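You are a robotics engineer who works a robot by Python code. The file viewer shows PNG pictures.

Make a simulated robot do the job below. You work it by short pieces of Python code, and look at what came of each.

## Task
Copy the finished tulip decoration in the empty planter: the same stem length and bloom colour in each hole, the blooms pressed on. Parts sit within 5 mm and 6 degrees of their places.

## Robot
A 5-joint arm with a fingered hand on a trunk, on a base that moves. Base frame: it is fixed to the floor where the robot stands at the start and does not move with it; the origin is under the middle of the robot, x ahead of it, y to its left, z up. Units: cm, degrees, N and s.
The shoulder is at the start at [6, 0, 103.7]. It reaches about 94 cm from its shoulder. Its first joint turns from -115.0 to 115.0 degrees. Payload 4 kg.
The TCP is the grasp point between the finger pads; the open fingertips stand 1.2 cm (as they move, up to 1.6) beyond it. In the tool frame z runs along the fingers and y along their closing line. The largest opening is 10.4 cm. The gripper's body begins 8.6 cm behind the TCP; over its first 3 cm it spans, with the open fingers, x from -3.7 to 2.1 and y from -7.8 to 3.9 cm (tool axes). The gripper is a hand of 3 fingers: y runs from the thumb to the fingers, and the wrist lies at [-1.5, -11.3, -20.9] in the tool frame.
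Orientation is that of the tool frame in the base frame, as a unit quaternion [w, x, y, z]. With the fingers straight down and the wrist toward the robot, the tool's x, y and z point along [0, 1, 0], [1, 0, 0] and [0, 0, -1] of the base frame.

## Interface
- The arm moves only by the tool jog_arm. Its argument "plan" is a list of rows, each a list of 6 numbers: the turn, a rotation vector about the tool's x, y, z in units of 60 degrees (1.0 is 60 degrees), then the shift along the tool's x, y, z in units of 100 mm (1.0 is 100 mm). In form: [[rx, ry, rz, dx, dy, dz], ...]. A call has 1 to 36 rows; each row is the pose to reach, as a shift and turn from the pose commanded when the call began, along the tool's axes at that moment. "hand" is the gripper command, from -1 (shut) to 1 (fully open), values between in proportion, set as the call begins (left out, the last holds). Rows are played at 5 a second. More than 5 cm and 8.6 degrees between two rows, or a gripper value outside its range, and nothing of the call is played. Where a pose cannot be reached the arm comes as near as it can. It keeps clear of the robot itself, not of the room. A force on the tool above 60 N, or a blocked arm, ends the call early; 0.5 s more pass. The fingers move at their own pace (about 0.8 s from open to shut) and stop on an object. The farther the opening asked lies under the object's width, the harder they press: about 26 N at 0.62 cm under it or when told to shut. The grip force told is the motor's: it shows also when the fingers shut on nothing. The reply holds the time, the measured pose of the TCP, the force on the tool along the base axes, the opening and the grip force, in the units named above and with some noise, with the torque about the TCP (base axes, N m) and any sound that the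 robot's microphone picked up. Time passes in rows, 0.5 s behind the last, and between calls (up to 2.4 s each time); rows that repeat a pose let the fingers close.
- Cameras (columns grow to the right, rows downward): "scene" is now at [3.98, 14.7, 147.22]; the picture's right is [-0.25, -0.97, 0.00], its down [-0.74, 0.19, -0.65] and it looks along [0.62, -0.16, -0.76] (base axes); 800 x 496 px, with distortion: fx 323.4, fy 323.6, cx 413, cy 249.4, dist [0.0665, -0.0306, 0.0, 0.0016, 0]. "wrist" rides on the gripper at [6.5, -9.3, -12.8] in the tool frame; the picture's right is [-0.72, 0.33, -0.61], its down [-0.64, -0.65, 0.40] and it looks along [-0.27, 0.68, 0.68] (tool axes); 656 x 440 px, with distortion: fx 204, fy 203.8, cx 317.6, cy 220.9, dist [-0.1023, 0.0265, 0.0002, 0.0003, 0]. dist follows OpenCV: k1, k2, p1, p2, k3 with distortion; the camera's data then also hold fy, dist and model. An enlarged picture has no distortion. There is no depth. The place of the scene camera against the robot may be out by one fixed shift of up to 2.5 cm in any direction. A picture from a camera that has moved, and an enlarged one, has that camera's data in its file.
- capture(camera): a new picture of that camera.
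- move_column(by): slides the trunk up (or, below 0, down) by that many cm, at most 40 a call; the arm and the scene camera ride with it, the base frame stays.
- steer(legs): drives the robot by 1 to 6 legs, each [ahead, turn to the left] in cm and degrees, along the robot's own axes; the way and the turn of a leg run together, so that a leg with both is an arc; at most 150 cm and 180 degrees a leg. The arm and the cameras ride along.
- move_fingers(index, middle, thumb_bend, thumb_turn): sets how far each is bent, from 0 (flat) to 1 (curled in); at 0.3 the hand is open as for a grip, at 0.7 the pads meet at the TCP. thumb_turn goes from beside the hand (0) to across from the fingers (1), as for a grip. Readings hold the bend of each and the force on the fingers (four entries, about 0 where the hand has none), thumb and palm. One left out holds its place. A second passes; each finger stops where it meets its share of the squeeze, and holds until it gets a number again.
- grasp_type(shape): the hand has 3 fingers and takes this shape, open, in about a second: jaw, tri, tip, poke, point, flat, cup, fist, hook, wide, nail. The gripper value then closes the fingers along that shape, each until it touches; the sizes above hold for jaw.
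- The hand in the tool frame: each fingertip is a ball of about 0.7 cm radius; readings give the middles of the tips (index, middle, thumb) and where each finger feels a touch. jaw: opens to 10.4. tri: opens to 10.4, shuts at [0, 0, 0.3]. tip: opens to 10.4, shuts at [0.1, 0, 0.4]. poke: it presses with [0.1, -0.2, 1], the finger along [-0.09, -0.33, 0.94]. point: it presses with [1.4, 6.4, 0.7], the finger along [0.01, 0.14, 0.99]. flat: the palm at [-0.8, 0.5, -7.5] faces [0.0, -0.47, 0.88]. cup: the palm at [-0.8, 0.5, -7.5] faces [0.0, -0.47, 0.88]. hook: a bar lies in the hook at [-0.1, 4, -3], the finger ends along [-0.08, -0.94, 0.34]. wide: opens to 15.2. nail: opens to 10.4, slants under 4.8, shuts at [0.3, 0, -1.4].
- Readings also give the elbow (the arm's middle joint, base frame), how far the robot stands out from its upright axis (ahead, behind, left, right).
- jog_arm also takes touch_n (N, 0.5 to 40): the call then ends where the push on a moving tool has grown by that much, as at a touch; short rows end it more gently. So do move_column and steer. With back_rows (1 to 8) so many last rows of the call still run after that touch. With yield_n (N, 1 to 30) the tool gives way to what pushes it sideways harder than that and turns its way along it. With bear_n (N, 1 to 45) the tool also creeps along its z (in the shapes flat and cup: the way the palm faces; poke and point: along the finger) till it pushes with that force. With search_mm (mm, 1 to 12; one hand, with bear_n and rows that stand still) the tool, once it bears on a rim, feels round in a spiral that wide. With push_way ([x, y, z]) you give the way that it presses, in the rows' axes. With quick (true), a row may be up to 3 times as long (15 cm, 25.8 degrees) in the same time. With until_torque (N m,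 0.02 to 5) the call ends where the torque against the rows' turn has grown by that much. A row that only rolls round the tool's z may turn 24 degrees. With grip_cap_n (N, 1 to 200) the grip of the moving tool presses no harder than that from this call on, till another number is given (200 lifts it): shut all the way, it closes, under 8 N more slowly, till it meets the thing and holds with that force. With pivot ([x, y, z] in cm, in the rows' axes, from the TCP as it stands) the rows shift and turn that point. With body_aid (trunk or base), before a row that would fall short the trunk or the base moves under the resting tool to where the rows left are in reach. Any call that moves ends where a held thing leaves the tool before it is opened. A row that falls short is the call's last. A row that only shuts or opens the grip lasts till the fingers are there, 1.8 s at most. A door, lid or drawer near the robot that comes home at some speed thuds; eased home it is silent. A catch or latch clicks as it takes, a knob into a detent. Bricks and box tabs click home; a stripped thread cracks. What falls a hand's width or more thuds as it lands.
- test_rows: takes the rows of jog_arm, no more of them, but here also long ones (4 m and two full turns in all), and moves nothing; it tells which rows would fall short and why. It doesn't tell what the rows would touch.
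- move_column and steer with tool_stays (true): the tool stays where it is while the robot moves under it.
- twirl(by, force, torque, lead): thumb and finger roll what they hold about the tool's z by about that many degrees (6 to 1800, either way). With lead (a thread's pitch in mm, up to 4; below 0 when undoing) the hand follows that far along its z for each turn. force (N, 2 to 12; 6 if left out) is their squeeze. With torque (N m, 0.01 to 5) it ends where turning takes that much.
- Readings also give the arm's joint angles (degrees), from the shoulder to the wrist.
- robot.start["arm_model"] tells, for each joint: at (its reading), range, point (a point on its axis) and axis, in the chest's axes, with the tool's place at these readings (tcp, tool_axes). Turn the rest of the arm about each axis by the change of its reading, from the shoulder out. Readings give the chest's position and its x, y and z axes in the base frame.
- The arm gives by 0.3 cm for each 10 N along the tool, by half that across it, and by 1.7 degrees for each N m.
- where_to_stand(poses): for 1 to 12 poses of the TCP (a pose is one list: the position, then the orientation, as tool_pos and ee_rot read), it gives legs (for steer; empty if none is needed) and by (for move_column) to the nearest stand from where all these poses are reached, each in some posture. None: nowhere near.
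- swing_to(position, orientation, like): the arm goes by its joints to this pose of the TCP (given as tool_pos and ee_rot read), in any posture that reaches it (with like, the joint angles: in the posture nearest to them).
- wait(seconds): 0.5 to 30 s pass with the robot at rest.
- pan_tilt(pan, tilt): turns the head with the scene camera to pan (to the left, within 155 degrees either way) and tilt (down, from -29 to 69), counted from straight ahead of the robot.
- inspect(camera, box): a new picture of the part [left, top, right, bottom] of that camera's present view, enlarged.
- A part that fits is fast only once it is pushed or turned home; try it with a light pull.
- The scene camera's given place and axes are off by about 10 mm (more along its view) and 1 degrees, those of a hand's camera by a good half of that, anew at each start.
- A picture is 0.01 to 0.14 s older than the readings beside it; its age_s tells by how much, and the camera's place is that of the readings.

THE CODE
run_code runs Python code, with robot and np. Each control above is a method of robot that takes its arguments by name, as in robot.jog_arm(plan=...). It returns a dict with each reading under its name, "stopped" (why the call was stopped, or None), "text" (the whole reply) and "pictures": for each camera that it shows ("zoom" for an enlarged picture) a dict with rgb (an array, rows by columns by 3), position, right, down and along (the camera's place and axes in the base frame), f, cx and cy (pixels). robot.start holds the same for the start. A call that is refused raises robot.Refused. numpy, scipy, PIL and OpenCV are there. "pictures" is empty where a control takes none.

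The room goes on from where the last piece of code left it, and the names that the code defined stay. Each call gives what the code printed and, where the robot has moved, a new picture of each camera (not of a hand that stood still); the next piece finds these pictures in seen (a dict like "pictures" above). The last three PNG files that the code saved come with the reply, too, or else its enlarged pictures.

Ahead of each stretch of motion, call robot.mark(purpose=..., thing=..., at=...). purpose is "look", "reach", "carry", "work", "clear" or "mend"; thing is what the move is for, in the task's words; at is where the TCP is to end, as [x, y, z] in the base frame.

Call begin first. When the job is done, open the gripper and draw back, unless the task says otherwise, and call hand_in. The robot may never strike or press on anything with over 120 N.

Request:
begin()

```text
The code runs in /workdir/runs/start0.
clock: 0.0
tool_pos: [27.12, 58.72, 101.96]
ee_rot: [0.0, 0.184, 0.983, -0.001]
ft_force: [0.0, 0.5, 0.9]
moment: [0.01, 0.0, 0.0]
grip_width: 10.34
grip_force: 0.1
shape: jaw
bend: [0.3, 0.3, 0.3, 0.97]
finger forces: [0.0, 0.0, 0.1, 0.0, 0.1, 0.1]
fingertips: [[0.65, 5.83, 0.26], [-1.09, 5.95, 0.43], [0.0, -5.98, 0.19]]
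joint angles: [-68.8, 23.4, 0.0, 89.8, 0.0, 29.9, 0.1]
elbow: [12.15, 16.17, 133.27]
trunk travel left (down, up): [-55.0, 44.0]
robot x, y, heading: [-0.33, -0.09, 0.1]
stands out: [31.7, 28.6, 65.7, 32.6]
chest position: [-0.11, -0.04, 103.74]
chest axes: [[1.0, 0.0, 0.0], [0.0, 1.0, -0.0002], [0.0, 0.0002, 1.0]]
head pan, tilt: [-14.7, 49.7]
at 0 s; pictures: scene, wrist
```

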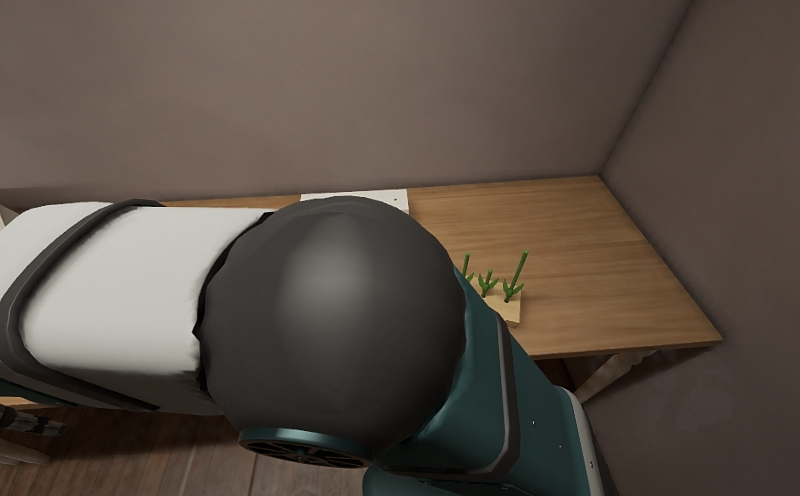

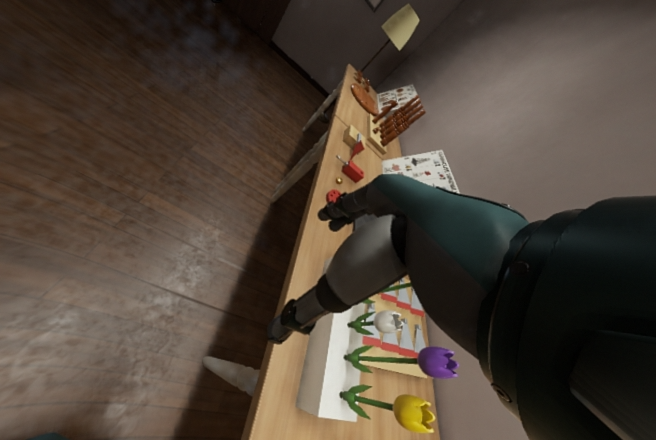

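```python
s=robot.start
for k,v in s.items():
    if k=='pictures':
        for c,p in v.items():
            print(c,{kk:vv for kk,vv in p.items() if kk!='rgb'})
    else: print(k,':',v)
print([m for m in dir(robot) if not m.startswith('_')])
import os
print(os.listdir('.'))
```

```text
stopped : None
text : clock: 0.0
tool_pos: [27.12, 58.72, 101.96]
ee_rot: [0.0, 0.184, 0.983, -0.001]
ft_force: [0.0, 0.5, 0.9]
moment: [0.01, 0.0, 0.0]
grip_width: 10.34
grip_force: 0.1
shape: jaw
bend: [0.3, 0.3, 0.3, 0.97]
finger forces: [0.0, 0.0, 0.1, 0.0, 0.1, 0.1]
fingertips: [[0.65, 5.83, 0.26], [-1.09, 5.95, 0.43], [0.0, -5.98, 0.19]]
joint angles: [-68.8, 23.4, 0.0, 89.8, 0.0, 29.9, 0.1]
elbow: [12.15, 16.17, 133.27]
trunk travel left (down, up): [-55.0, 44.0]
robot x, y, heading: [-0.33, -0.09, 0.1]
stands out: [31.7, 28.6, 65.7, 32.6]
chest position: [-0.11, -0.04, 103.74]
chest axes: [[1.0, 0.0, 0.0], [0.0, 1.0, -0.0002], [0.0, 0.0002, 1.0]]
head pan, tilt: [-14.7, 49.7]
clock : 0.0
tool_pos : [27.12, 58.72, 101.96]
ee_rot : [0.0, 0.184, 0.983, -0.001]
ft_force : [0.0, 0.5, 0.9]
moment : [0.01, 0.0, 0.0]
grip_width : 10.34
grip_force : 0.1
shape : jaw
bend : [0.3, 0.3, 0.3, 0.97]
finger forces : [0.0, 0.0, 0.1, 0.0, 0.1, 0.1]
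fingertips : [[0.65, 5.83, 0.26], [-1.09, 5.95, 0.43], [0.0, -5.98, 0.19]]
joint angles : [-68.8, 23.4, 0.0, 89.8, 0.0, 29.9, 0.1]
elbow : [12.15, 16.17, 133.27]
trunk travel left (down, up) : [-55.0, 44.0]
robot x, y, heading : [-0.33, -0.09, 0.1]
stands out : [31.7, 28.6, 65.7, 32.6]
chest position : [-0.11, -0.04, 103.74]
chest axes : [[1.0, 0.0, 0.0], [0.0, 1.0, -0.0002], [0.0, 0.0002, 1.0]]
head pan, tilt : [-14.7, 49.7]
scene {'position': array([  3.98,  14.7 , 147.22]), 'right': array([-2.541e-01, -9.672e-01,  2.000e-04]), 'down': array([-0.7381,  0.1938, -0.6463]), 'along': array([ 0.625 , -0.1644, -0.7631]), 'f': 323.4, 'cx': 413.0, 'cy': 249.4, 'fy': 323.6, 'dist': array([ 0.0665, -0.0306,  0.    ,  0.0016,  0.    ]), 'model': 'radial', 'age_s': 0.048}
wrist {'position': array([ 17.53,  52.25, 114.66]), 'right': array([0.7893, 0.0433, 0.6126]), 'down': array([ 0.3603, -0.8404, -0.4048]), 'along': array([ 0.4973,  0.5402, -0.6789]), 'f': 204.0, 'cx': 317.6, 'cy': 220.9, 'fy': 203.8, 'dist': array([-0.1023,  0.0265,  0.0002,  0.0003,  0.    ]), 'model': 'radial', 'age_s': 0.025}
arm_model : {'at': [-68.84, 23.38, 0.0, 89.77, 0.0, 29.85, 0.07], 'range': [[-112.0, 112.0], [-18.0, 155.0], [0.0, 0.0], [2.0, 147.0], [0.0, 0.0], [-115.0, 115.0], [-172.0, 172.0]], 'point': [[6.0, -0.02, -9.99], [6.0, -0.02, 0.01], [7.46, 3.74, 9.35], [12.1, 15.73, 29.68], [16.39, 26.83, 28.66], [24.4, 47.51, 19.18], [25.92, 51.44, 13.59]], 'axis': [[0.0, 0.0002, -1.0], [-0.9326, 0.3609, 0.0001], [0.0, 0.0, 0.0], [-0.9326, 0.3609, 0.0001], [0.0, 0.0, 0.0], [-0.9326, 0.3609, 0.0001], [0.2172, 0.5614, -0.7985]], 'slides': [False, False, False, False, False, False, False], 'tcp': [27.08, 58.65, -1.74], 'tool_axes': [[-0.9323, 0.3618, 0.0008], [0.3618, 0.9323, 0.0002], [-0.0007, 0.0005, -1.0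]]}
['Refused', 'start']
['now.json', '.link', '.new', '.mark', '.shown', 'printed.txt', 'pics']
at 0 s; pictures: none, as the robot has not moved
```

```python
from PIL import Image
import cv2
def save(p,name):
    Image.fromarray(np.asarray(p['rgb']).astype(np.uint8)).save(name)
r=robot.inspect(camera='wrist',box=[280,240,500,440]); save(r['pictures']['zoom'],'a.png'); print({k:v for k,v in r['pictures']['zoom'].items() if k!='rgb'}, r['pictures']['zoom']['rgb'].shape)
r=robot.inspect(camera='wrist',box=[290,40,490,240]); save(r['pictures']['zoom'],'b.png')
r=robot.inspect(camera='scene',box=[400,200,600,360]); save(r['pictures']['zoom'],'c.png')
```

```text
{'position': array([ 17.53,  52.25, 114.66]), 'right': array([0.7893, 0.0433, 0.6126]), 'down': array([ 0.3603, -0.8404, -0.4048]), 'along': array([ 0.4973,  0.5402, -0.6789]), 'f': 406.2, 'cx': 169.3, 'cy': -38.4, 'age_s': 0.025} (444, 656, 3)
at 0 s; pictures: a.png, b.png, c.png
```

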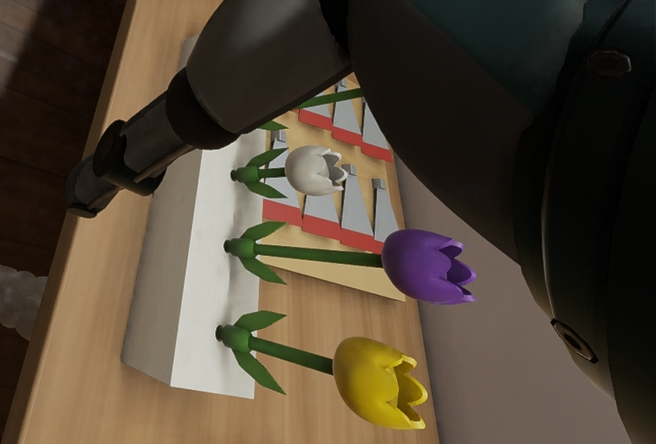

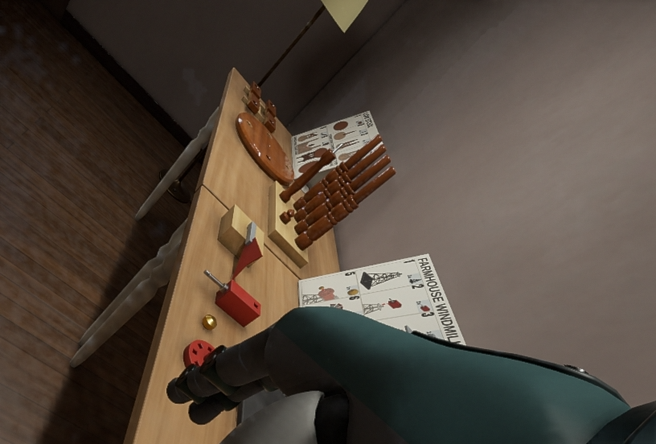

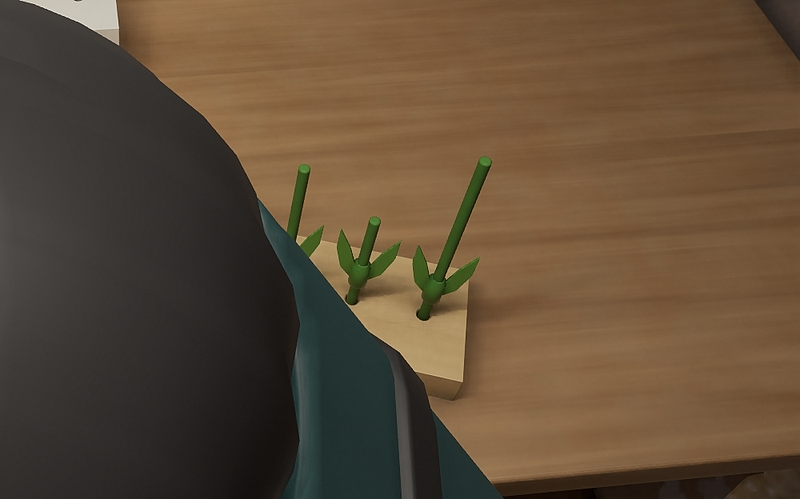

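```python
from scipy.spatial.transform import Rotation as Rot
from scipy.optimize import least_squares
np.set_printoptions(precision=3,suppress=True,linewidth=160)
def ray(p,u,v):
    fx=p['f']; fy=p.get('fy',fx)
    if 'dist' in p and p['dist'] is not None:
        K=np.array([[fx,0,p['cx']],[0,fy,p['cy']],[0,0,1.]])
        x,y=cv2.undistortPointsIter(np.array([[[u,v]]],float),K,np.array(p['dist'],float),None,None,(3,100,1e-9))[0,0]
    else: x,y=(u-p['cx'])/fx,(v-p['cy'])/fy
    d=x*np.array(p['right'])+y*np.array(p['down'])+np.array(p['along'])
    return np.array(p['position'],float),d/np.linalg.norm(d)
def onz(p,u,v,z):
    o,d=ray(p,u,v); return o+d*(z-o[2])/d[2]
def onx(p,u,v,x):
    o,d=ray(p,u,v); return o+d*(x-o[0])/d[0]
def proj(p,X):
    X=np.atleast_2d(X)-np.array(p['position']); Rm=np.array([p['right'],p['down'],p['along']]); c=X@Rm.T
    x=c[:,0]/c[:,2]; y=c[:,1]/c[:,2]
    if 'dist' in p and p['dist'] is not None:
        k1,k2,p1,p2,k3=p['dist']; r2=x*x+y*y; s=1+k1*r2+k2*r2**2+k3*r2**3
        x,y=x*s+2*p1*x*y+p2*(r2+2*x*x), y*s+p1*(r2+2*y*y)+2*p2*x*y
    return np.c_[x*p['f']+p['cx'],y*p.get('fy',p['f'])+p['cy']]
def tri(rays):
    A=np.zeros((3,3));b=np.zeros(3)
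    for o,d in rays:
        M=np.eye(3)-np.outer(d,d);A+=M;b+=M@o
    X=np.linalg.solve(A,b)
    return X,[float(np.linalg.norm(np.cross(X-o,d))) for o,d in rays]
S0=robot.start['pictures']['scene'];W0=robot.start['pictures']['wrist']
for z in [70,74,78,82]:
    print(z,'scene front',onz(S0,723,340,z),onz(S0,535,355,z),onz(S0,20,400,z),'back',onz(S0,598,175,z),'\n   wrist front',onz(W0,245,435,z),onz(W0,290,270,z),onz(W0,348,65,z))
    print('   stem base',onz(S0,506,301,z+3),'planter corners',onz(W0,297,406,z))
print(robot.inspect.__doc__)
```

```text
70 scene front [ 19.777 -68.002  70.   ] [ 27.327 -21.978  70.   ] [47.201 93.183 70.   ] back [ 85.124 -78.936  70.   ] 
   wrist front [36.969 37.762 70.   ] [42.287 69.386 70.   ] [ 75.577 268.927  70.   ]
   stem base [ 41.353 -20.432  73.   ] planter corners [47.397 40.965 70.   ]
74 scene front [ 18.959 -63.718  74.   ] [ 26.118 -20.078  74.   ] [44.962 89.118 74.   ] back [ 80.921 -74.086  74.   ] 
   wrist front [35.228 39.06  74.   ] [40.07  67.851 74.   ] [ 70.378 249.52   74.   ]
   stem base [ 39.339 -18.538  77.   ] planter corners [44.722 41.976 74.   ]
78 scene front [ 18.141 -59.434  78.   ] [ 24.908 -18.178  78.   ] [42.723 85.052 78.   ] back [ 76.718 -69.235  78.   ] 
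   wrist front [33.487 40.357 78.   ] [37.852 66.316 78.   ] [ 65.179 230.113  78.   ]
   stem base [ 37.325 -16.645  81.   ] planter corners [42.047 42.987 78.   ]
82 scene front [ 17.323 -55.15   82.   ] [ 23.699 -16.278  82.   ] [40.484 80.987 82.   ] back [ 72.514 -64.385  82.   ] 
   wrist front [31.746 41.655 82.   ] [35.635 64.781 82.   ] [ 59.98  210.706  82.   ]
   stem base [ 35.31  -14.752  85.   ] planter corners [39.371 43.998 82.   ]
None
at 0 s; pictures: none, as the robot has not moved
```

```python
AM=robot.start['arm_model']
JI=[0,1,3,5,6]
AT=np.array(AM['at'])[JI]; PT=np.array(AM['point'])[JI]; AX=np.array(AM['axis'])[JI]; AX=AX/np.linalg.norm(AX,axis=1)[:,None]
RNG=np.array(AM['range'])[JI]
R0=Rot.from_matrix(np.array(AM['tool_axes']).T).as_matrix(); P0=np.array(AM['tcp'])
last=robot.start
def q2R(q): return Rot.from_quat([q[1],q[2],q[3],q[0]]).as_matrix()
def R2q(R):
    q=Rot.from_matrix(R).as_quat(); return [float(q[3]),float(q[0]),float(q[1]),float(q[2])]
def chest(r=None):
    r=r or last
    return np.array(r['chest position'],float),Rot.from_matrix(np.array(r['chest axes']).T).as_matrix()
def fk(q,ch=None,full=False):
    cp,cR=ch or chest()
    R=np.eye(3);t=np.zeros(3);pts=[]
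    for i in range(5):
        pts.append(cp+cR@(R@PT[i]+t))
        Ri=Rot.from_rotvec(AX[i]*np.radians(q[i]-AT[i])).as_matrix()
        t=R@(PT[i]-Ri@PT[i])+t; R=R@Ri
    p=cp+cR@(R@P0+t); Rt=cR@R@R0
    return (p,Rt,np.array(pts)) if full else (p,Rt)
def joints(r=None):
    r=r or last
    return np.array(r['joint angles'])[JI]
print(fk(joints(),full=True), q2R(last['ee_rot']))
print('roll axis in tool',R0.T@AX[4], 'wrist in tool',R0.T@(PT[3]-P0), R0.T@(PT[4]-P0))
# finished tulips: take the planter's top to be at z=77..80
for zt in [76,79,82]:
  for nm,b,t in [('yellow',(340,393),(438,415)),('purple',(345,357),(459,366))]:
    B=onz(W0,*b,zt); T=onx(W0,*t,B[0]); print(zt,nm,B,T)
B=onz(S0,506,301,77); print(B,onx(S0,525,252,B[0]))
print(onz(S0,408,189,78),onz(S0,301,194,78))
for j1 in [-68,-40,-20,0,20,40]:
    q=joints().copy();q[0]=j1; p,R,pts=fk(q,full=True); print(j1,p,pts[2],proj(S0,pts[2]),proj(S0,pts[3]))
```

```text
(array([ 26.997,  58.563, 101.933]), array([[-0.932,  0.363, -0.002],
       [ 0.363,  0.932, -0.001],
       [ 0.001, -0.002, -1.   ]]), array([[  5.89 ,  -0.062,  93.75 ],
       [  5.89 ,  -0.06 , 103.75 ],
       [ 12.005,  15.701, 133.411],
       [ 24.324,  47.462, 122.875],
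       [ 25.843,  51.381, 117.277]])) [[-0.932  0.362 -0.   ]
 [ 0.362  0.932 -0.002]
 [-0.    -0.002 -1.   ]]
roll axis in tool [-0.     0.602  0.799] wrist in tool [ -1.515 -11.351 -20.924] [ -1.515  -7.138 -15.333]
76 yellow [53.912 43.722 76.   ] [53.912 44.017 96.185]
76 purple [55.492 50.432 76.   ] [55.492 50.06  99.998]
79 yellow [51.088 44.384 79.   ] [51.088 44.656 97.618]
79 purple [52.546 50.573 79.   ] [ 52.546  50.23  101.135]
82 yellow [48.265 45.046 82.   ] [48.265 45.295 99.052]
82 purple [49.601 50.715 82.   ] [ 49.601  50.4   102.273]
[ 39.339 -18.538  77.   ] [ 39.339 -18.192  96.155]
[86.517 -5.279 78.   ] [92.726 29.024 78.   ]
-68 [ 27.813  58.263 101.933] [ 12.224  15.614 133.411] [[350.721 312.486]] [[-39.685 329.997]]
-40 [ 52.629  41.143 101.933] [ 18.842  10.806 133.411] [[412.808 205.077]] [[189.625 160.866]]
-20 [ 63.903  22.673 101.933] [ 21.778   5.72  133.411] [[471.591 165.583]] [[311.598 112.696]]
0 [ 68.18    1.46  101.933] [ 22.798  -0.063 133.411] [[539.268 145.362]] [[418.189  90.612]]
20 [ 64.944 -19.936 101.933] [ 21.778  -5.845 133.411] [[616.797 140.656]] [[524.118  85.591]]
40 [ 54.586 -38.936 101.933] [ 18.842 -10.93  133.411] [[706.602 151.503]] [[641.857  96.945]]
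at 0 s; pictures: none, as the robot has not moved
```

```python
DOWN=np.array([0,0,-1.])
def ik(p,v,q0=None,off=(0,0,0),ch=None,w=DOWN):
    """joints that put tool point off at p with tool vector v along w"""
    q0=joints() if q0 is None else np.array(q0,float); v=np.array(v,float);v/=np.linalg.norm(v); off=np.array(off,float); ch=ch or chest()
    def f(q):
        P,R=fk(q,ch); return np.r_[P+R@off-p,30*(R@v-w)]
    s=least_squares(f,np.clip(q0,RNG[:,0]+1e-3,RNG[:,1]-1e-3),bounds=(RNG[:,0],RNG[:,1]))
    return s.x,float(np.linalg.norm(s.fun))
def rows_from(poses,ref):
    p0,Rr=ref
    return [list(map(float,np.r_[np.degrees(Rot.from_matrix(Rr.T@R).as_rotvec())/60,Rr.T@(p-p0)/10])) for p,R in poses]
def steps(poses,ref):
    out=[];pp,RR=ref
    for p,R in poses:
        out.append((np.linalg.norm(p-pp),np.degrees(Rot.from_matrix(RR.T@R).magnitude())));pp,RR=p,R
    return np.array(out)
def brief(r):
    print('t',r['clock'],'stopped',r['stopped'],'| pos',r['tool_pos'],'F',r['ft_force'],'M',r['moment'],'w',r['grip_width'],'gf',r['grip_force'],'q',joints(r),'ff',r['finger forces'])
def qpath(qs,dmax=4.0,amax=7.0,ease=True):
    """dense joint path through qs, resampled to rows"""
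    qs=[joints()]+[np.array(q,float) for q in qs]
    dense=np.vstack([np.linspace(a,b,60,endpoint=False) for a,b in zip(qs[:-1],qs[1:])]+[qs[-1]])
    P=[fk(q) for q in dense]; st=steps(P[1:],P[0]); c=np.r_[0,np.cumsum(np.maximum(st[:,0]/dmax,st[:,1]/amax))]
    n=int(np.ceil(c[-1]))+(2 if ease else 0)
    w=np.ones(n)
    if ease and n>=4: w[0]=.4;w[1]=.75;w[-1]=.35;w[-2]=.7
    t=np.cumsum(w)/w.sum()*c[-1]
    Q=np.array([np.interp(t,c,dense[:,i]) for i in range(5)]).T
    return Q
LOG={}
def go_q(Q,**kw):
    global last
    ref=fk(joints()); poses=[fk(q) for q in Q]
    r=robot.jog_arm(plan=rows_from(poses,ref),**kw); last=r; brief(r); return r
q1,e=ik(np.array([44,33,112.]),[0,0,1]); print(q1,e)
q2,e=ik(np.array([52,12,112.]),[0,0,1],q1); print(q2,e)
Q=qpath([q1,q2])
for q in Q: print(q,fk(q)[0])
print(robot.test_rows(plan=rows_from([fk(q) for q in Q],fk(joints())))['text'])
```

```text
[-39.223   0.005 103.683  39.313  -0.001] 7.899020609493217e-13
[-12.839  -4.649 108.648  39.003  -0.001] 5.344916652682934e-13
[-67.504  22.375  90.408  30.313   0.096] [ 28.143  57.649 102.48 ]
[-65.05   20.433  91.56   31.094   0.087] [ 30.222  55.843 103.49 ]
[-61.725  17.804  93.121  32.152   0.076] [ 32.839  53.25  104.805]
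[-58.337  15.124  94.711  33.23    0.064] [ 35.261  50.457 106.082]
[-54.879  12.389  96.334  34.33    0.053] [ 37.468  47.474 107.316]
[-51.344   9.593  97.993  35.455   0.04 ] [ 39.441  44.313 108.504]
[-47.726   6.731  99.692  36.607   0.028] [ 41.161  40.99  109.643]
[-44.016   3.796 101.433  37.788   0.015] [ 42.606  37.521 110.727]
[-40.204   0.782 103.222  39.001   0.002] [ 43.757  33.927 111.751]
[-35.905  -0.58  104.307  39.274  -0.001] [ 45.566  30.534 112.012]
[-31.427  -1.37  105.15   39.221  -0.001] [ 47.43   27.096 112.023]
[-26.906  -2.168 106.001  39.168  -0.001] [ 49.015  23.52  112.028]
[-22.34   -2.973 106.86   39.114  -0.001] [ 50.308  19.829 112.026]
[-17.73   -3.787 107.728  39.06   -0.001] [ 51.298  16.046 112.017]
[-14.475  -4.361 108.34   39.022  -0.001] [ 51.805  13.355 112.007]
[-12.839  -4.649 108.648  39.003  -0.001] [ 52.  12. 112.]
every row is in reach
fingertips at the last pose, as now bent (base frame): [[57.6, 14.0, 111.7], [58.1, 12.4, 111.6], [46.4, 10.8, 111.8]]
at 0 s; pictures: scene, wrist
```

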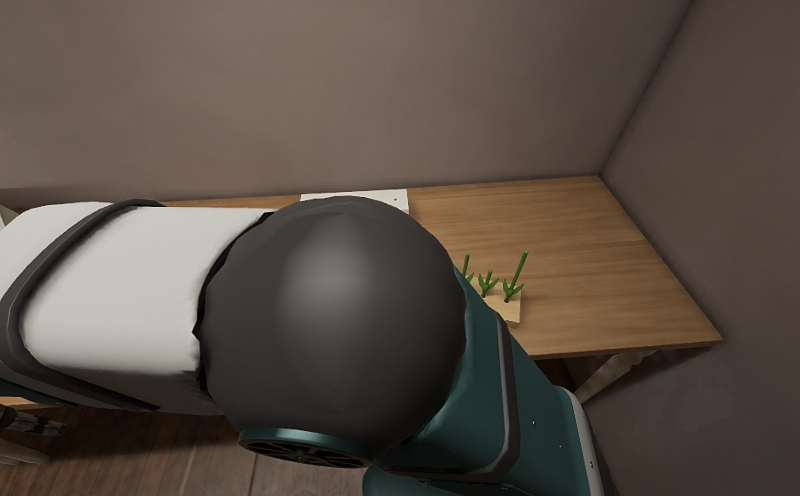

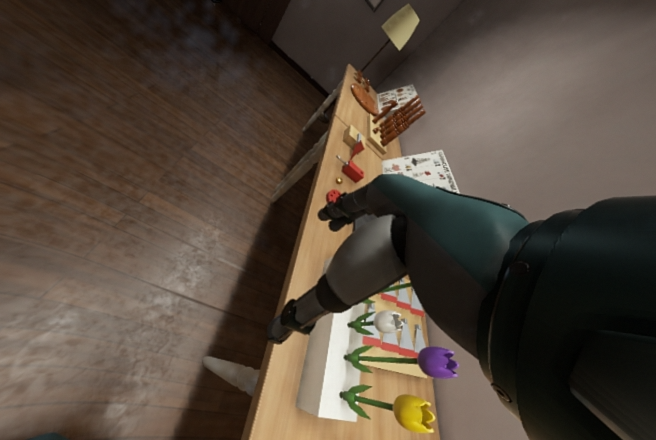

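```python
robot.mark(purpose='look',thing='planters, stems and blooms (arm out of the head camera\'s view)',at=[52,12,112])
r=go_q(Q)
PICS={'S0':S0,'W0':W0}
print(r['text'])
```

```text
t 3.9 stopped None | pos [52.31, 12.13, 112.1] F [0.0, 0.2, 0.5] M [-0.01, 0.0, -0.02] w 10.34 gf 0.0 q [-12.8  -4.5 108.4  39.   -0.3] ff [0.0, 0.1, 0.0, 0.0, 0.0, 0.1]
clock: 3.9
tool_pos: [52.31, 12.13, 112.1]
ee_rot: [0.002, 0.623, 0.782, -0.001]
ft_force: [0.0, 0.2, 0.5]
moment: [-0.01, 0.0, -0.02]
grip_width: 10.34
grip_force: 0.0
shape: jaw
bend: [0.3, 0.3, 0.3, 0.97]
finger forces: [0.0, 0.1, 0.0, 0.0, 0.0, 0.1]
fingertips: [[0.65, 5.83, 0.26], [-1.09, 5.95, 0.43], [0.0, -5.98, 0.19]]
joint angles: [-12.8, -4.5, 0.0, 108.4, 0.0, 39.0, -0.3]
elbow: [6.98, 0.08, 137.84]
joints allow a turn about the tool's z of: [0.0, 0.0]
trunk travel left (down, up): [-55.0, 44.0]
robot x, y, heading: [-0.33, -0.09, 0.1]
stands out: [60.1, 28.6, 32.6, 32.6]
chest position: [-0.1, -0.05, 103.74]
chest axes: [[1.0, 0.0, -0.0001], [0.0, 1.0, -0.0001], [0.0001, 0.0001, 1.0]]
head pan, tilt: [-14.7, 49.7]
at 4 s; pictures: scene, wrist
```

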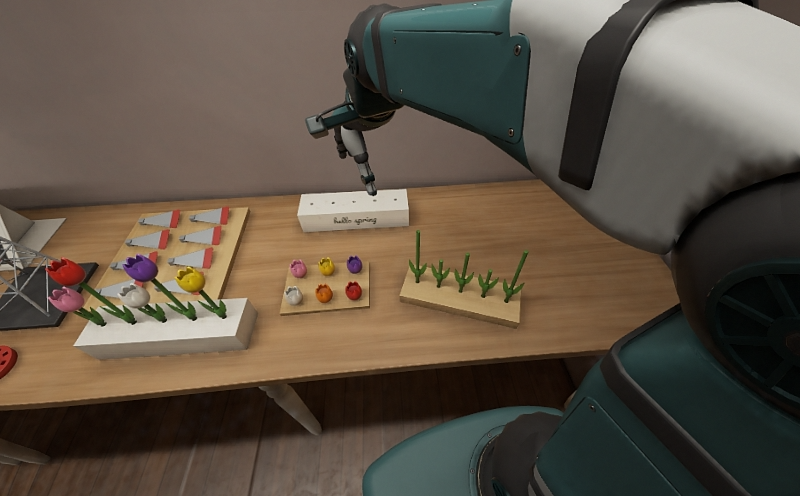

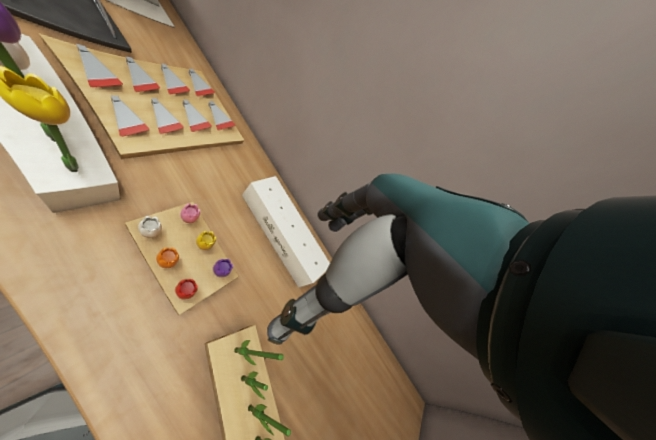

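```python
PICS['S1']=seen['scene'];PICS['W1']=seen['wrist']
def zoom(cam,box,name,key=None):
    r=robot.inspect(camera=cam,box=box); p=r['pictures']['zoom']; save(p,name)
    if key: PICS[key]=p
    print(name,key,p['rgb'].shape,p['f'],p['cx'],p['cy'])
    return p
zoom('scene',[30,235,270,375],'a.png','Zmodel')
zoom('scene',[385,215,545,335],'b.png','Zstems')
zoom('scene',[285,170,425,245],'c.png','Zplanter')
```

```text
a.png Zmodel (499, 800, 3) 1112.3 1283.9 61.8
b.png Zstems (499, 800, 3) 1351.0 186.0 143.4
c.png Zplanter (499, 800, 3) 1862.0 731.0 489.5
at 4 s; pictures: a.png, b.png, c.png
```

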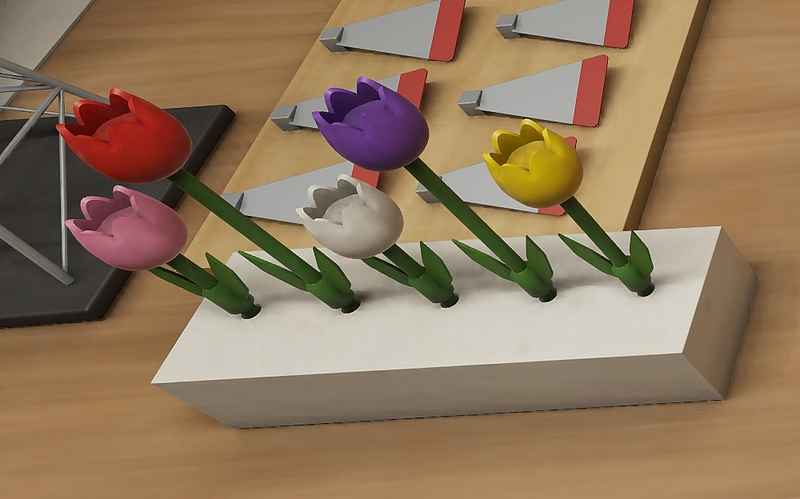

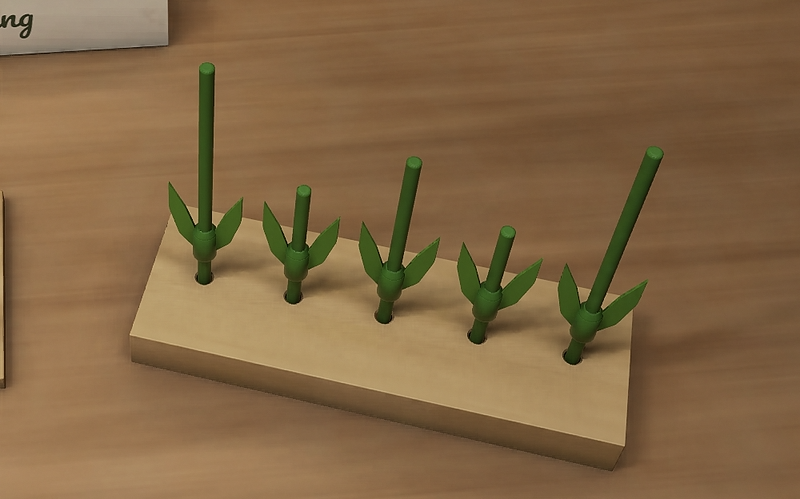

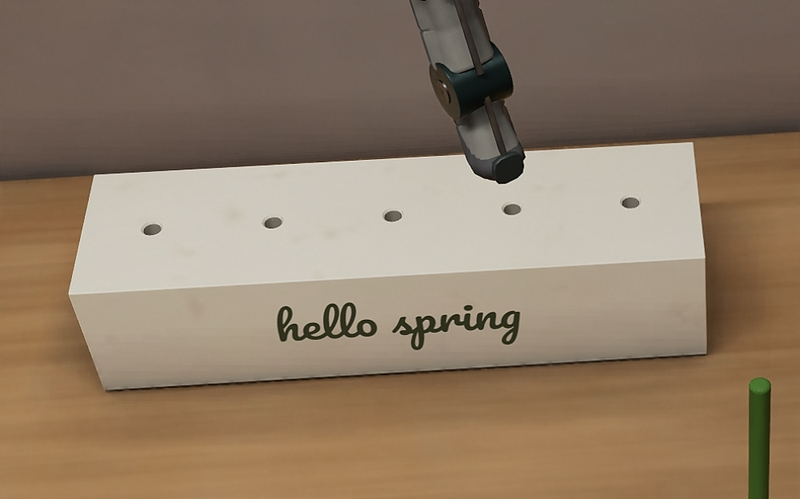

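```python
zoom('scene',[262,243,392,323],'a.png','Zblooms')
zoom('wrist',[110,185,260,325],'b.png','WZblooms')
zoom('wrist',[215,165,365,295],'c.png','WZplanter')
```

```text
a.png Zblooms (499, 800, 3) 2014.6 930.5 41.3
b.png WZblooms (444, 656, 3) 585.1 740.9 113.2
c.png WZplanter (444, 656, 3) 670.7 423.9 190.0
at 4 s; pictures: a.png, b.png, c.png
```

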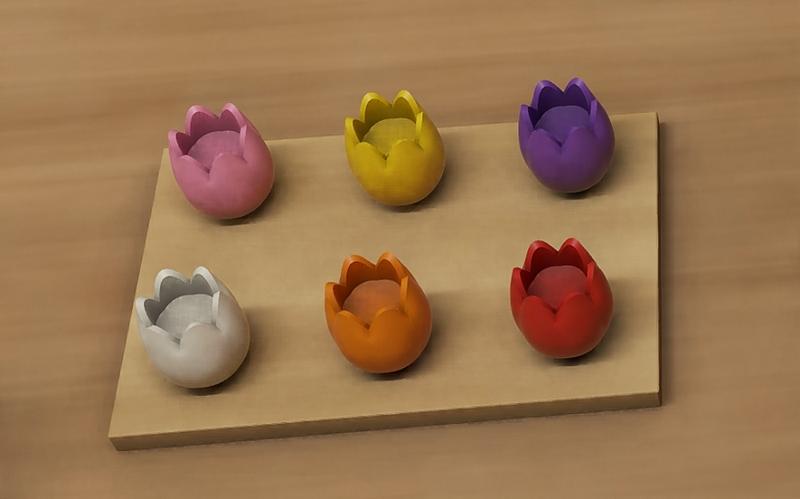

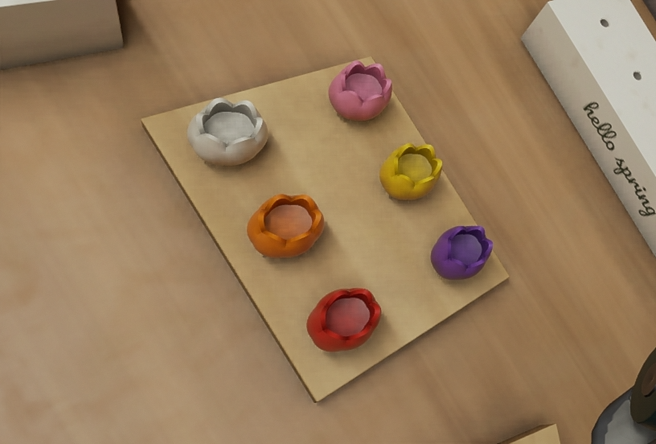

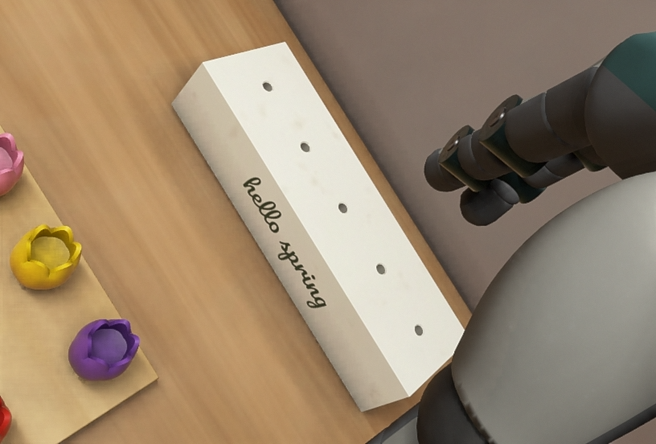

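```python
P=PICS
holesS=[(152,229.5),(273,222.5),(392.5,216),(511.5,209.5),(630,202.5)]
holesW=[(267,87),(305,147),(343,208),(381,269),(418.5,330)]
for a,b in zip(holesS,holesW): print('hole',*tri([ray(P['Zplanter'],*a),ray(P['WZplanter'],*b)]))
for a,b in [((94,175),(285,42)),((69,294),(203,62)),((106,390),(172,104)),((704,258),(406,397)),((706,354),(362,411))]: print('corner',*tri([ray(P['Zplanter'],*a),ray(P['WZplanter'],*b)]))
for a,b in [((109,437),(141,120)),((661,391),(316,402)),((657,112),(509,279)),((163,149),(371,57))]: print('tray',*tri([ray(P['Zblooms'],*a),ray(P['WZblooms'],*b)]))
for n,a,b in [('pink',(217,150),(363,88)),('yellow',(391,138),(415,167)),('purple',(563,125),(466,249)),('white',(187,316),(229,128)),('orange',(373,301),(289,221)),('red',(558,286),(348,317))]: print(n,*tri([ray(P['Zblooms'],*a),ray(P['WZblooms'],*b)]))
zoom('wrist',[190,310,330,440],'a.png','WZstems')
zoom('wrist',[0,0,170,220],'b.png','WZmodel')
zoom('wrist',[250,180,390,360],'c.png','WZfing')
```

```text
hole [77.2   24.383 86.083] [0.23655475790292765, 0.23655475790291203]
hole [75.802 18.801 86.531] [0.024378654775022202, 0.02437865477502639]
hole [75.323 13.273 86.032] [0.1496579334700705, 0.1496579334700756]
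hole [75.394  7.533 84.95 ] [0.3032704884102266, 0.3032704884102266]
hole [75.377  1.563 83.908] [0.4541539013251833, 0.45415390132518896]
corner [82.012 26.875 86.023] [0.34121515577931155, 0.34121515577930256]
corner [75.375 28.773 84.443] [0.2893221911526101, 0.2893221911526055]
corner [75.733 28.845 77.393] [0.21019417260552356, 0.2101941726055143]
corner [70.623 -1.058 83.606] [0.5558363638916246, 0.5558363638916192]
corner [71.263 -1.346 76.303] [0.3799927515436854, 0.3799927515436876]
tray [50.434 35.825 76.236] [0.23848688587329536, 0.23848688587329842]
tray [46.845 14.731 76.544] [0.1532360000841413, 0.15323600008414148]
tray [59.963 12.458 77.78 ] [0.0933577218211563, 0.09335772182115684]
tray [63.904 33.274 77.004] [0.2897456757224922, 0.28974567572249726]
pink [60.329 30.212 80.503] [0.2439514923879505, 0.24395149238795363]
yellow [59.324 23.357 80.38 ] [0.07756731096767011, 0.07756731096766818]
purple [58.078 16.407 80.529] [0.022509597513129698, 0.022509597513129604]
white [52.721 31.758 79.986] [0.22420265650361337, 0.2242026565036131]
orange [51.595 24.766 80.054] [0.09791085467549034, 0.09791085467547159]
red [50.341 17.718 80.233] [0.006791187813203258, 0.006791187813199778]
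a.png WZstems (444, 656, 3) 594.3 514.6 -265.0
b.png WZmodel (444, 656, 3) 370.3 781.7 445.4
c.png WZfing (444, 656, 3) 478.7 322.0 97.7
at 4 s; pictures: a.png, b.png, c.png
```

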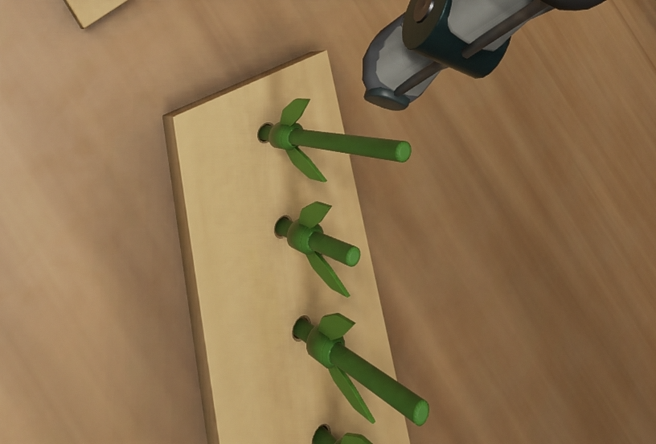

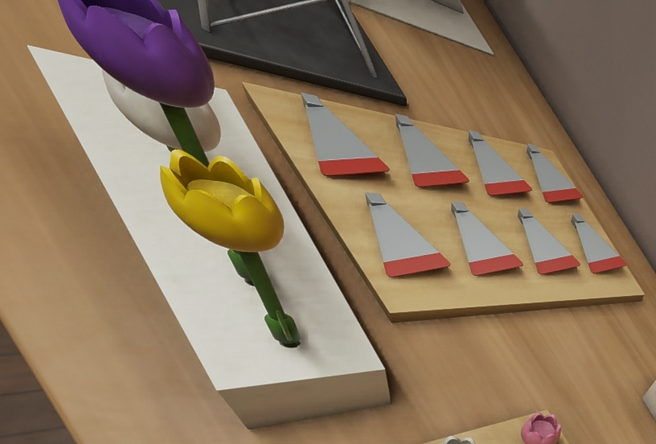

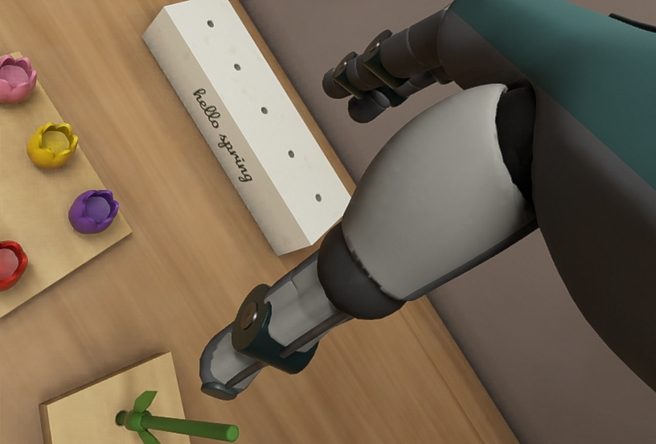

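```python
for i in range(3):
    r=robot.capture(camera='wrist'); p=r['pictures']['wrist']; print(p['position'],p['right'],p['along'], r.keys() if i==0 else '')
    r=robot.capture(camera='scene'); p=r['pictures']['scene']; print('   ',p['position'],p['right'],p['along'])
print(fk(joints())[0],last['tool_pos'])
Rt=q2R(last['ee_rot']); w=PICS['W1']; print(Rt.T@(w['position']-last['tool_pos']), Rt.T@w['right'],Rt.T@w['down'],Rt.T@w['along'])
Rt=q2R(robot.start['ee_rot']); w=PICS['W0']; print(Rt.T@(w['position']-robot.start['tool_pos']), Rt.T@w['right'],Rt.T@w['down'],Rt.T@w['along'])
print('leg',onz(PICS['S1'],318,433,0),onz(PICS['S1'],275,385,70),onz(PICS['S1'],575,400,20))
zoom('scene',[300,110,433,200],'a.png','Zhand')
zoom('scene',[395,222,528,330],'b.png','Zstems2')
zoom('scene',[150,280,283,365],'c.png','Zmodel2')
```

```text
[ 41.85  16.28 124.88] [ 0.479 -0.625  0.616] [ 0.727 -0.111 -0.677] dict_keys(['stopped', 'text', 'taken', 'pictures'])
    [  3.99  14.68 147.23] [-0.254 -0.967  0.   ] [ 0.625 -0.164 -0.763]
[ 41.85  16.28 124.88] [ 0.479 -0.625  0.616] [ 0.727 -0.111 -0.677] 
    [  3.99  14.68 147.23] [-0.254 -0.967  0.   ] [ 0.625 -0.164 -0.763]
[ 41.85  16.28 124.88] [ 0.479 -0.625  0.616] [ 0.727 -0.111 -0.677] 
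    [  3.99  14.68 147.23] [-0.254 -0.967  0.   ] [ 0.625 -0.164 -0.763]
[ 52.148  11.968 112.069] [52.31, 12.13, 112.1]
[  6.327  -9.256 -12.816] [-0.719  0.328 -0.613] [-0.641 -0.652  0.404] [-0.268  0.683  0.679]
[  6.596  -9.526 -12.684] [-0.72   0.325 -0.613] [-0.64  -0.652  0.406] [-0.268  0.685  0.678]
leg [41.755 43.867  0.   ] [36.092 38.802 70.   ] [ 23.968 -51.341  20.   ]
a.png Zhand (499, 800, 3) 1820.6 659.4 775.0
b.png Zstems2 (499, 800, 3) 1500.1 177.7 126.9
c.png Zmodel2 (499, 800, 3) 1921.0 1541.6 -176.7
at 4 s; pictures: a.png, b.png, c.png
```

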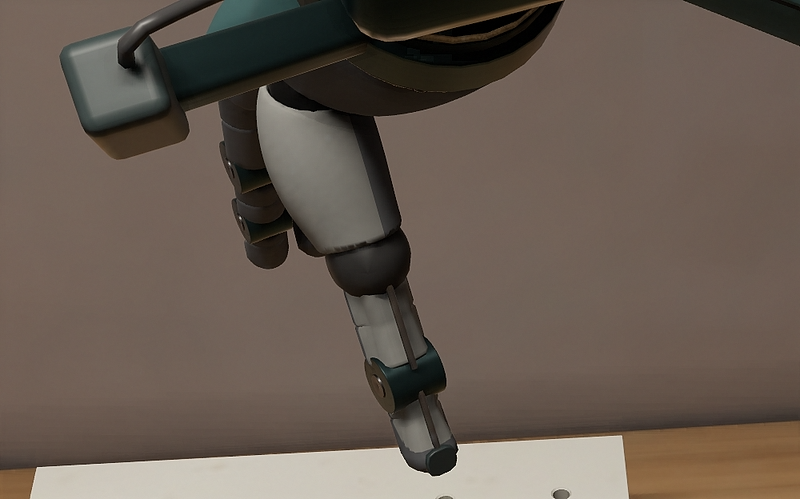

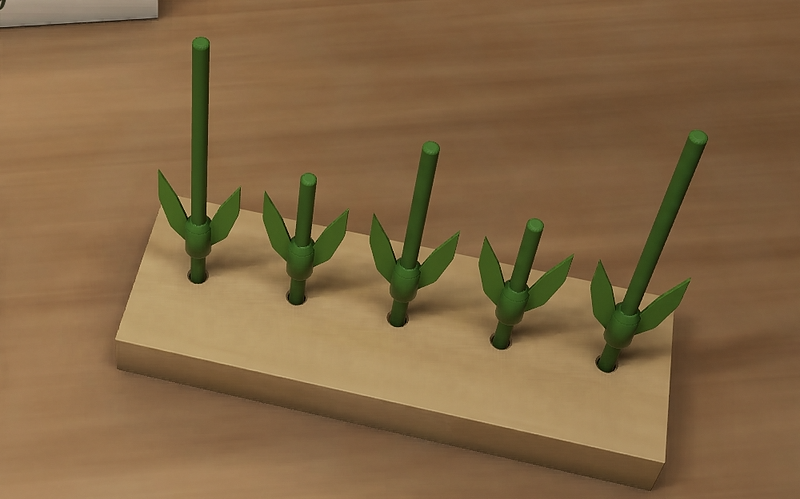

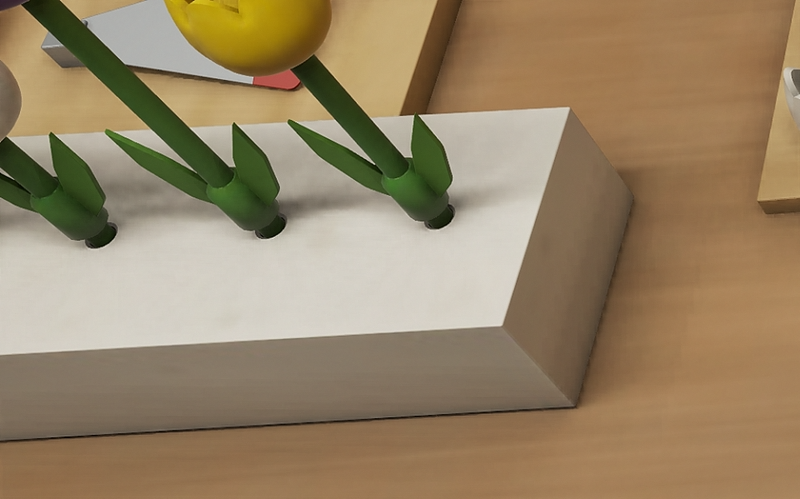

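```python
PICS['WZ0']=dict(position=W0['position'],right=W0['right'],down=W0['down'],along=W0['along'],f=406.2,cx=169.3,cy=-38.4)
def camtype(k): return 'w' if k.startswith('W') else 's'
def camR(p): return Rot.from_matrix(np.array([p['right'],p['down'],p['along']]).T).as_matrix()
PAR=dict(sr0=0,sr1=0,sr2=0,st0=0,st1=0,st2=0,wr0=0,wr1=0,wr2=0,wt0=0,wt1=0,wt2=0,zt=75.5,
 Ex=78,Ey=13,Ea=-8,Mx=48,My=57,Ma=-8,L=31,Wd=8,H=7,sp=6,Tx=55,Ty=24,Ta=-9,TL=21,TW=14,TH=1,Hx=44,Hy=-7,Ha=-25,HL=27,HW=10,HH=2.5,Hs=5.2,Ho=0)
PRI=dict(sr0=(0,.8),sr1=(0,.8),sr2=(0,.8),st0=(0,1.5),st1=(0,1.5),st2=(0,1.5),wr0=(0,.5),wr1=(0,.5),wr2=(0,.5),wt0=(0,.4),wt1=(0,.4),wt2=(0,.5))
def corr(k,par=None):
    par=par or PAR; p=PICS[k] if isinstance(k,str) else k[1]; c=camtype(k) if isinstance(k,str) else k[0]
    R=p.get('_R'); 
    if R is None: R=p['_R']=camR(p)
    R2=R@Rot.from_rotvec(np.radians([par[c+'r0'],par[c+'r1'],par[c+'r2']])).as_matrix()
    q={kk:p[kk] for kk in p if kk!='_R'}; q['position']=np.array(p['position'])+R@np.array([par[c+'t0'],par[c+'t1'],par[c+'t2']]); q['right'],q['down'],q['along']=R2.T
    return q
def loc(par,o,u,v,z):
    a=np.radians(par[o+'a']); return np.array([par[o+'x']+u*np.cos(a)-v*np.sin(a),par[o+'y']+u*np.sin(a)+v*np.cos(a),par['zt']+z])
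def point(n,par=None):
    par=par or PAR
    if isinstance(n,np.ndarray): return n
    if callable(n): return n(par)
    if n[0]=='@': return np.array([par[n+'x'],par[n+'y'],par[n+'z']])
    o,w=n.split('.')
    L,W,H={'E':('L','Wd','H'),'M':('L','Wd','H'),'T':('TL','TW','TH'),'H':('HL','HW','HH')}[o]; L,W,H=par[L],par[W],par[H]
    if w[0]=='h':
        i=int(w[1]); return loc(par,o,par['Ho'] if o=='H' else 0,(3-i)*par['Hs' if o=='H' else 'sp'],H)
    return loc(par,o,W/2*(1 if w[0]=='b' else -1),L/2*(1 if w[1]=='l' else -1),H if w[2]=='t' else 0)
OBS=[]
def add(k,d,s=1.0):
    for n,uv in d.items(): OBS.append((k,n,np.array(uv,float),s))
def free(n,X):
    for c,v in zip('xyz',X): PAR.setdefault(n+c,float(v))
add('Zplanter',{'E.h%d'%(i+1):h for i,h in enumerate(holesS)},.7)
add('Zplanter',{'E.blt':(94,175),'E.brt':(693,142),'E.flt':(69,294),'E.frt':(704,258),'E.flb':(106,390),'E.frb':(706,354)},1.2)
add('WZplanter',{'E.h%d'%(i+1):h for i,h in enumerate(holesW)},.7)
add('WZplanter',{'E.blt':(285,42),'E.flt':(203,62),'E.flb':(172,104),'E.frt':(406,397),'E.frb':(362,411)},1.2)
add('Zmodel',{'M.flt':(151,383),'M.frt':(683,353),'M.brt':(721,226),'M.frb':(724,399),'M.brb':(757,273),'M.flb':(238,428)},1.3)
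add('Zmodel2',{'M.brt':(569,107),'M.frt':(503,326),'M.frb':(576,406),'M.brb':(634,200),'M.h5':(438,215),'M.h4':(269,226),'M.h3':(100,235)},1.5)
add('WZmodel',{'M.flt':(27,45),'M.frt':(217,390),'M.brt':(385,369),'M.frb':(251,428),'M.brb':(391,404)},1.5)
add('WZ0',{'M.frt':(171,386),'M.brt':(254,398),'M.frb':(121,360)},1.3)
add('Zstems2',{'H.flt':(116,340),'H.frt':(665,462),'H.flb':(117,369),'H.frb':(653,489),'H.h1':(198,276),'H.h2':(296,297),'H.h3':(397,319),'H.h4':(501,341),'H.h5':(607,364)},1.3)
add('WZstems',{'H.flt':(174,116),'H.blt':(326,51),'H.flb':(163,115),'H.h1':(266,132),'H.h2':(284,228),'H.h3':(302,328),'H.h4':(322,437)},1.5)
for i,X in enumerate([(49,4,93),(47,-1,87),(44,-6,90)]): free('@s%d'%(i+1),X)
add('Zstems2',{'@s1':(201,42.5),'@s2':(309,178),'@s3':(430.5,147)},1); add('WZstems',{'@s1':(403.5,151.5),'@s2':(352.5,256),'@s3':(421,412)},1)
add('Zblooms',{'T.flt':(109,437),'T.frt':(661,391),'T.brt':(657,112),'T.blt':(163,149),'T.flb':(117,450),'T.frb':(661,405)},1.5)
add('WZblooms',{'T.flt':(141,120),'T.frt':(316,402),'T.brt':(509,279),'T.blt':(371,57)},1.3)
# tool pose from the wrist camera's data
CAMP=np.array([6.5,-9.3,-12.8]); CAMR=q2R(last['ee_rot']).T@camR(PICS['W1']); CAMR0=q2R(robot.start['ee_rot']).T@camR(W0)
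CAMR=Rot.from_matrix([CAMR,CAMR0]).mean().as_matrix()
def tool_of(p):
    R=camR(p)@CAMR.T; return np.array(p['position'])-R@CAMP,R
tp,tR=tool_of(PICS['W1']); print(tp); ft=np.array(last['fingertips'])@tR.T+tp
OBS+= [('Zhand',ft[0],np.array([267,247.]),3),('Zhand',ft[2],np.array([425,445.]),7),('WZfing',ft[0],np.array([338,82.]),2.5),('WZfing',ft[1],np.array([364,106.]),3),('WZfing',ft[2],np.array([222,368.]),8)]
EXTRA=[]
def solve(show=2.0):
    global PAR,COV,KEYS
    KEYS=list(PAR)
    def f(x):
        par=dict(zip(KEYS,x)); cams={k:corr(k,par) for k in {o[0] for o in OBS}}
        r=[(proj(cams[k],point(n,par))[0]-uv)/s for k,n,uv,s in OBS]
        return np.r_[np.concatenate(r),[(par[k]-m)/s for k,(m,s) in PRI.items()],np.concatenate([np.atleast_1d(e(par)) for e in EXTRA]+[[]])]
    s=least_squares(f,[PAR[k] for k in KEYS],loss='soft_l1',f_scale=2)
    PAR=dict(zip(KEYS,map(float,s.x))); COV=np.linalg.pinv(s.jac.T@s.jac); sd=np.sqrt(np.diag(COV))
    print('rms',np.sqrt(np.mean(s.fun**2))); print('  '.join('%s=%.2f(%.2f)'%(k,PAR[k],d) for k,d in zip(KEYS,sd)))
    for i,(k,n,uv,sg) in enumerate(OBS):
        e=s.fun[2*i:2*i+2]
        if np.abs(e).max()>show: print('   ',k,n if isinstance(n,str) else 'pt',uv,e*sg)
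solve()
for n in ['E.h%d'%i for i in range(1,6)]+['H.h%d'%i for i in range(1,6)]: print(n,point(n))
```

```text
[ 52.379  11.969 112.107]
rms 0.6846432303165851
sr0=0.02(0.14)  sr1=-0.04(0.16)  sr2=0.01(0.09)  st0=-0.19(0.19)  st1=0.06(0.17)  st2=2.08(0.13)  wr0=0.06(0.18)  wr1=0.12(0.15)  wr2=-0.27(0.08)  wt0=0.41(0.08)  wt1=-0.16(0.09)  wt2=-0.39(0.26)  zt=75.92(0.38)  Ex=78.75(0.42)  Ey=12.99(0.13)  Ea=-9.95(0.14)  Mx=51.14(0.31)  My=56.60(0.21)  Ma=-11.08(0.16)  L=30.98(0.16)  Wd=8.92(0.06)  H=6.81(0.06)  sp=6.00(0.03)  Tx=55.52(0.31)  Ty=23.79(0.09)  Ta=-9.34(0.16)  TL=21.01(0.11)  TW=13.89(0.10)  TH=1.03(0.09)  Hx=44.31(0.24)  Hy=-7.65(0.13)  Ha=-29.27(0.17)  HL=28.11(0.15)  HW=9.87(0.13)  HH=2.83(0.09)  Hs=5.43(0.03)  Ho=0.03(0.07)  @s1x=49.74(0.24)  @s1y=1.83(0.10)  @s1z=96.90(0.29)  @s2x=47.04(0.24)  @s2y=-2.89(0.12)  @s2z=88.89(0.33)  @s3x=44.39(0.22)  @s3y=-7.58(0.13)  @s3z=92.92(0.31)
    WZplanter E.frt [406. 397.] [ 2.979 -0.474]
    Zmodel M.brb [757. 273.] [0.804 4.826]
    Zmodel M.flb [238. 428.] [-4.211  0.049]
    Zmodel2 M.brb [634. 200.] [-0.995 -3.612]
E.h1 [80.821 24.806 82.73 ]
E.h2 [79.785 18.898 82.73 ]
E.h3 [78.748 12.99  82.73 ]
E.h4 [77.711  7.082 82.73 ]
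E.h5 [76.674  1.173 82.73 ]
H.h1 [49.644  1.81  78.749]
H.h2 [46.988 -2.929 78.749]
H.h3 [44.333 -7.667 78.749]
H.h4 [ 41.677 -12.406  78.749]
H.h5 [ 39.022 -17.145  78.749]
at 4 s; pictures: none, as the robot has not moved
```

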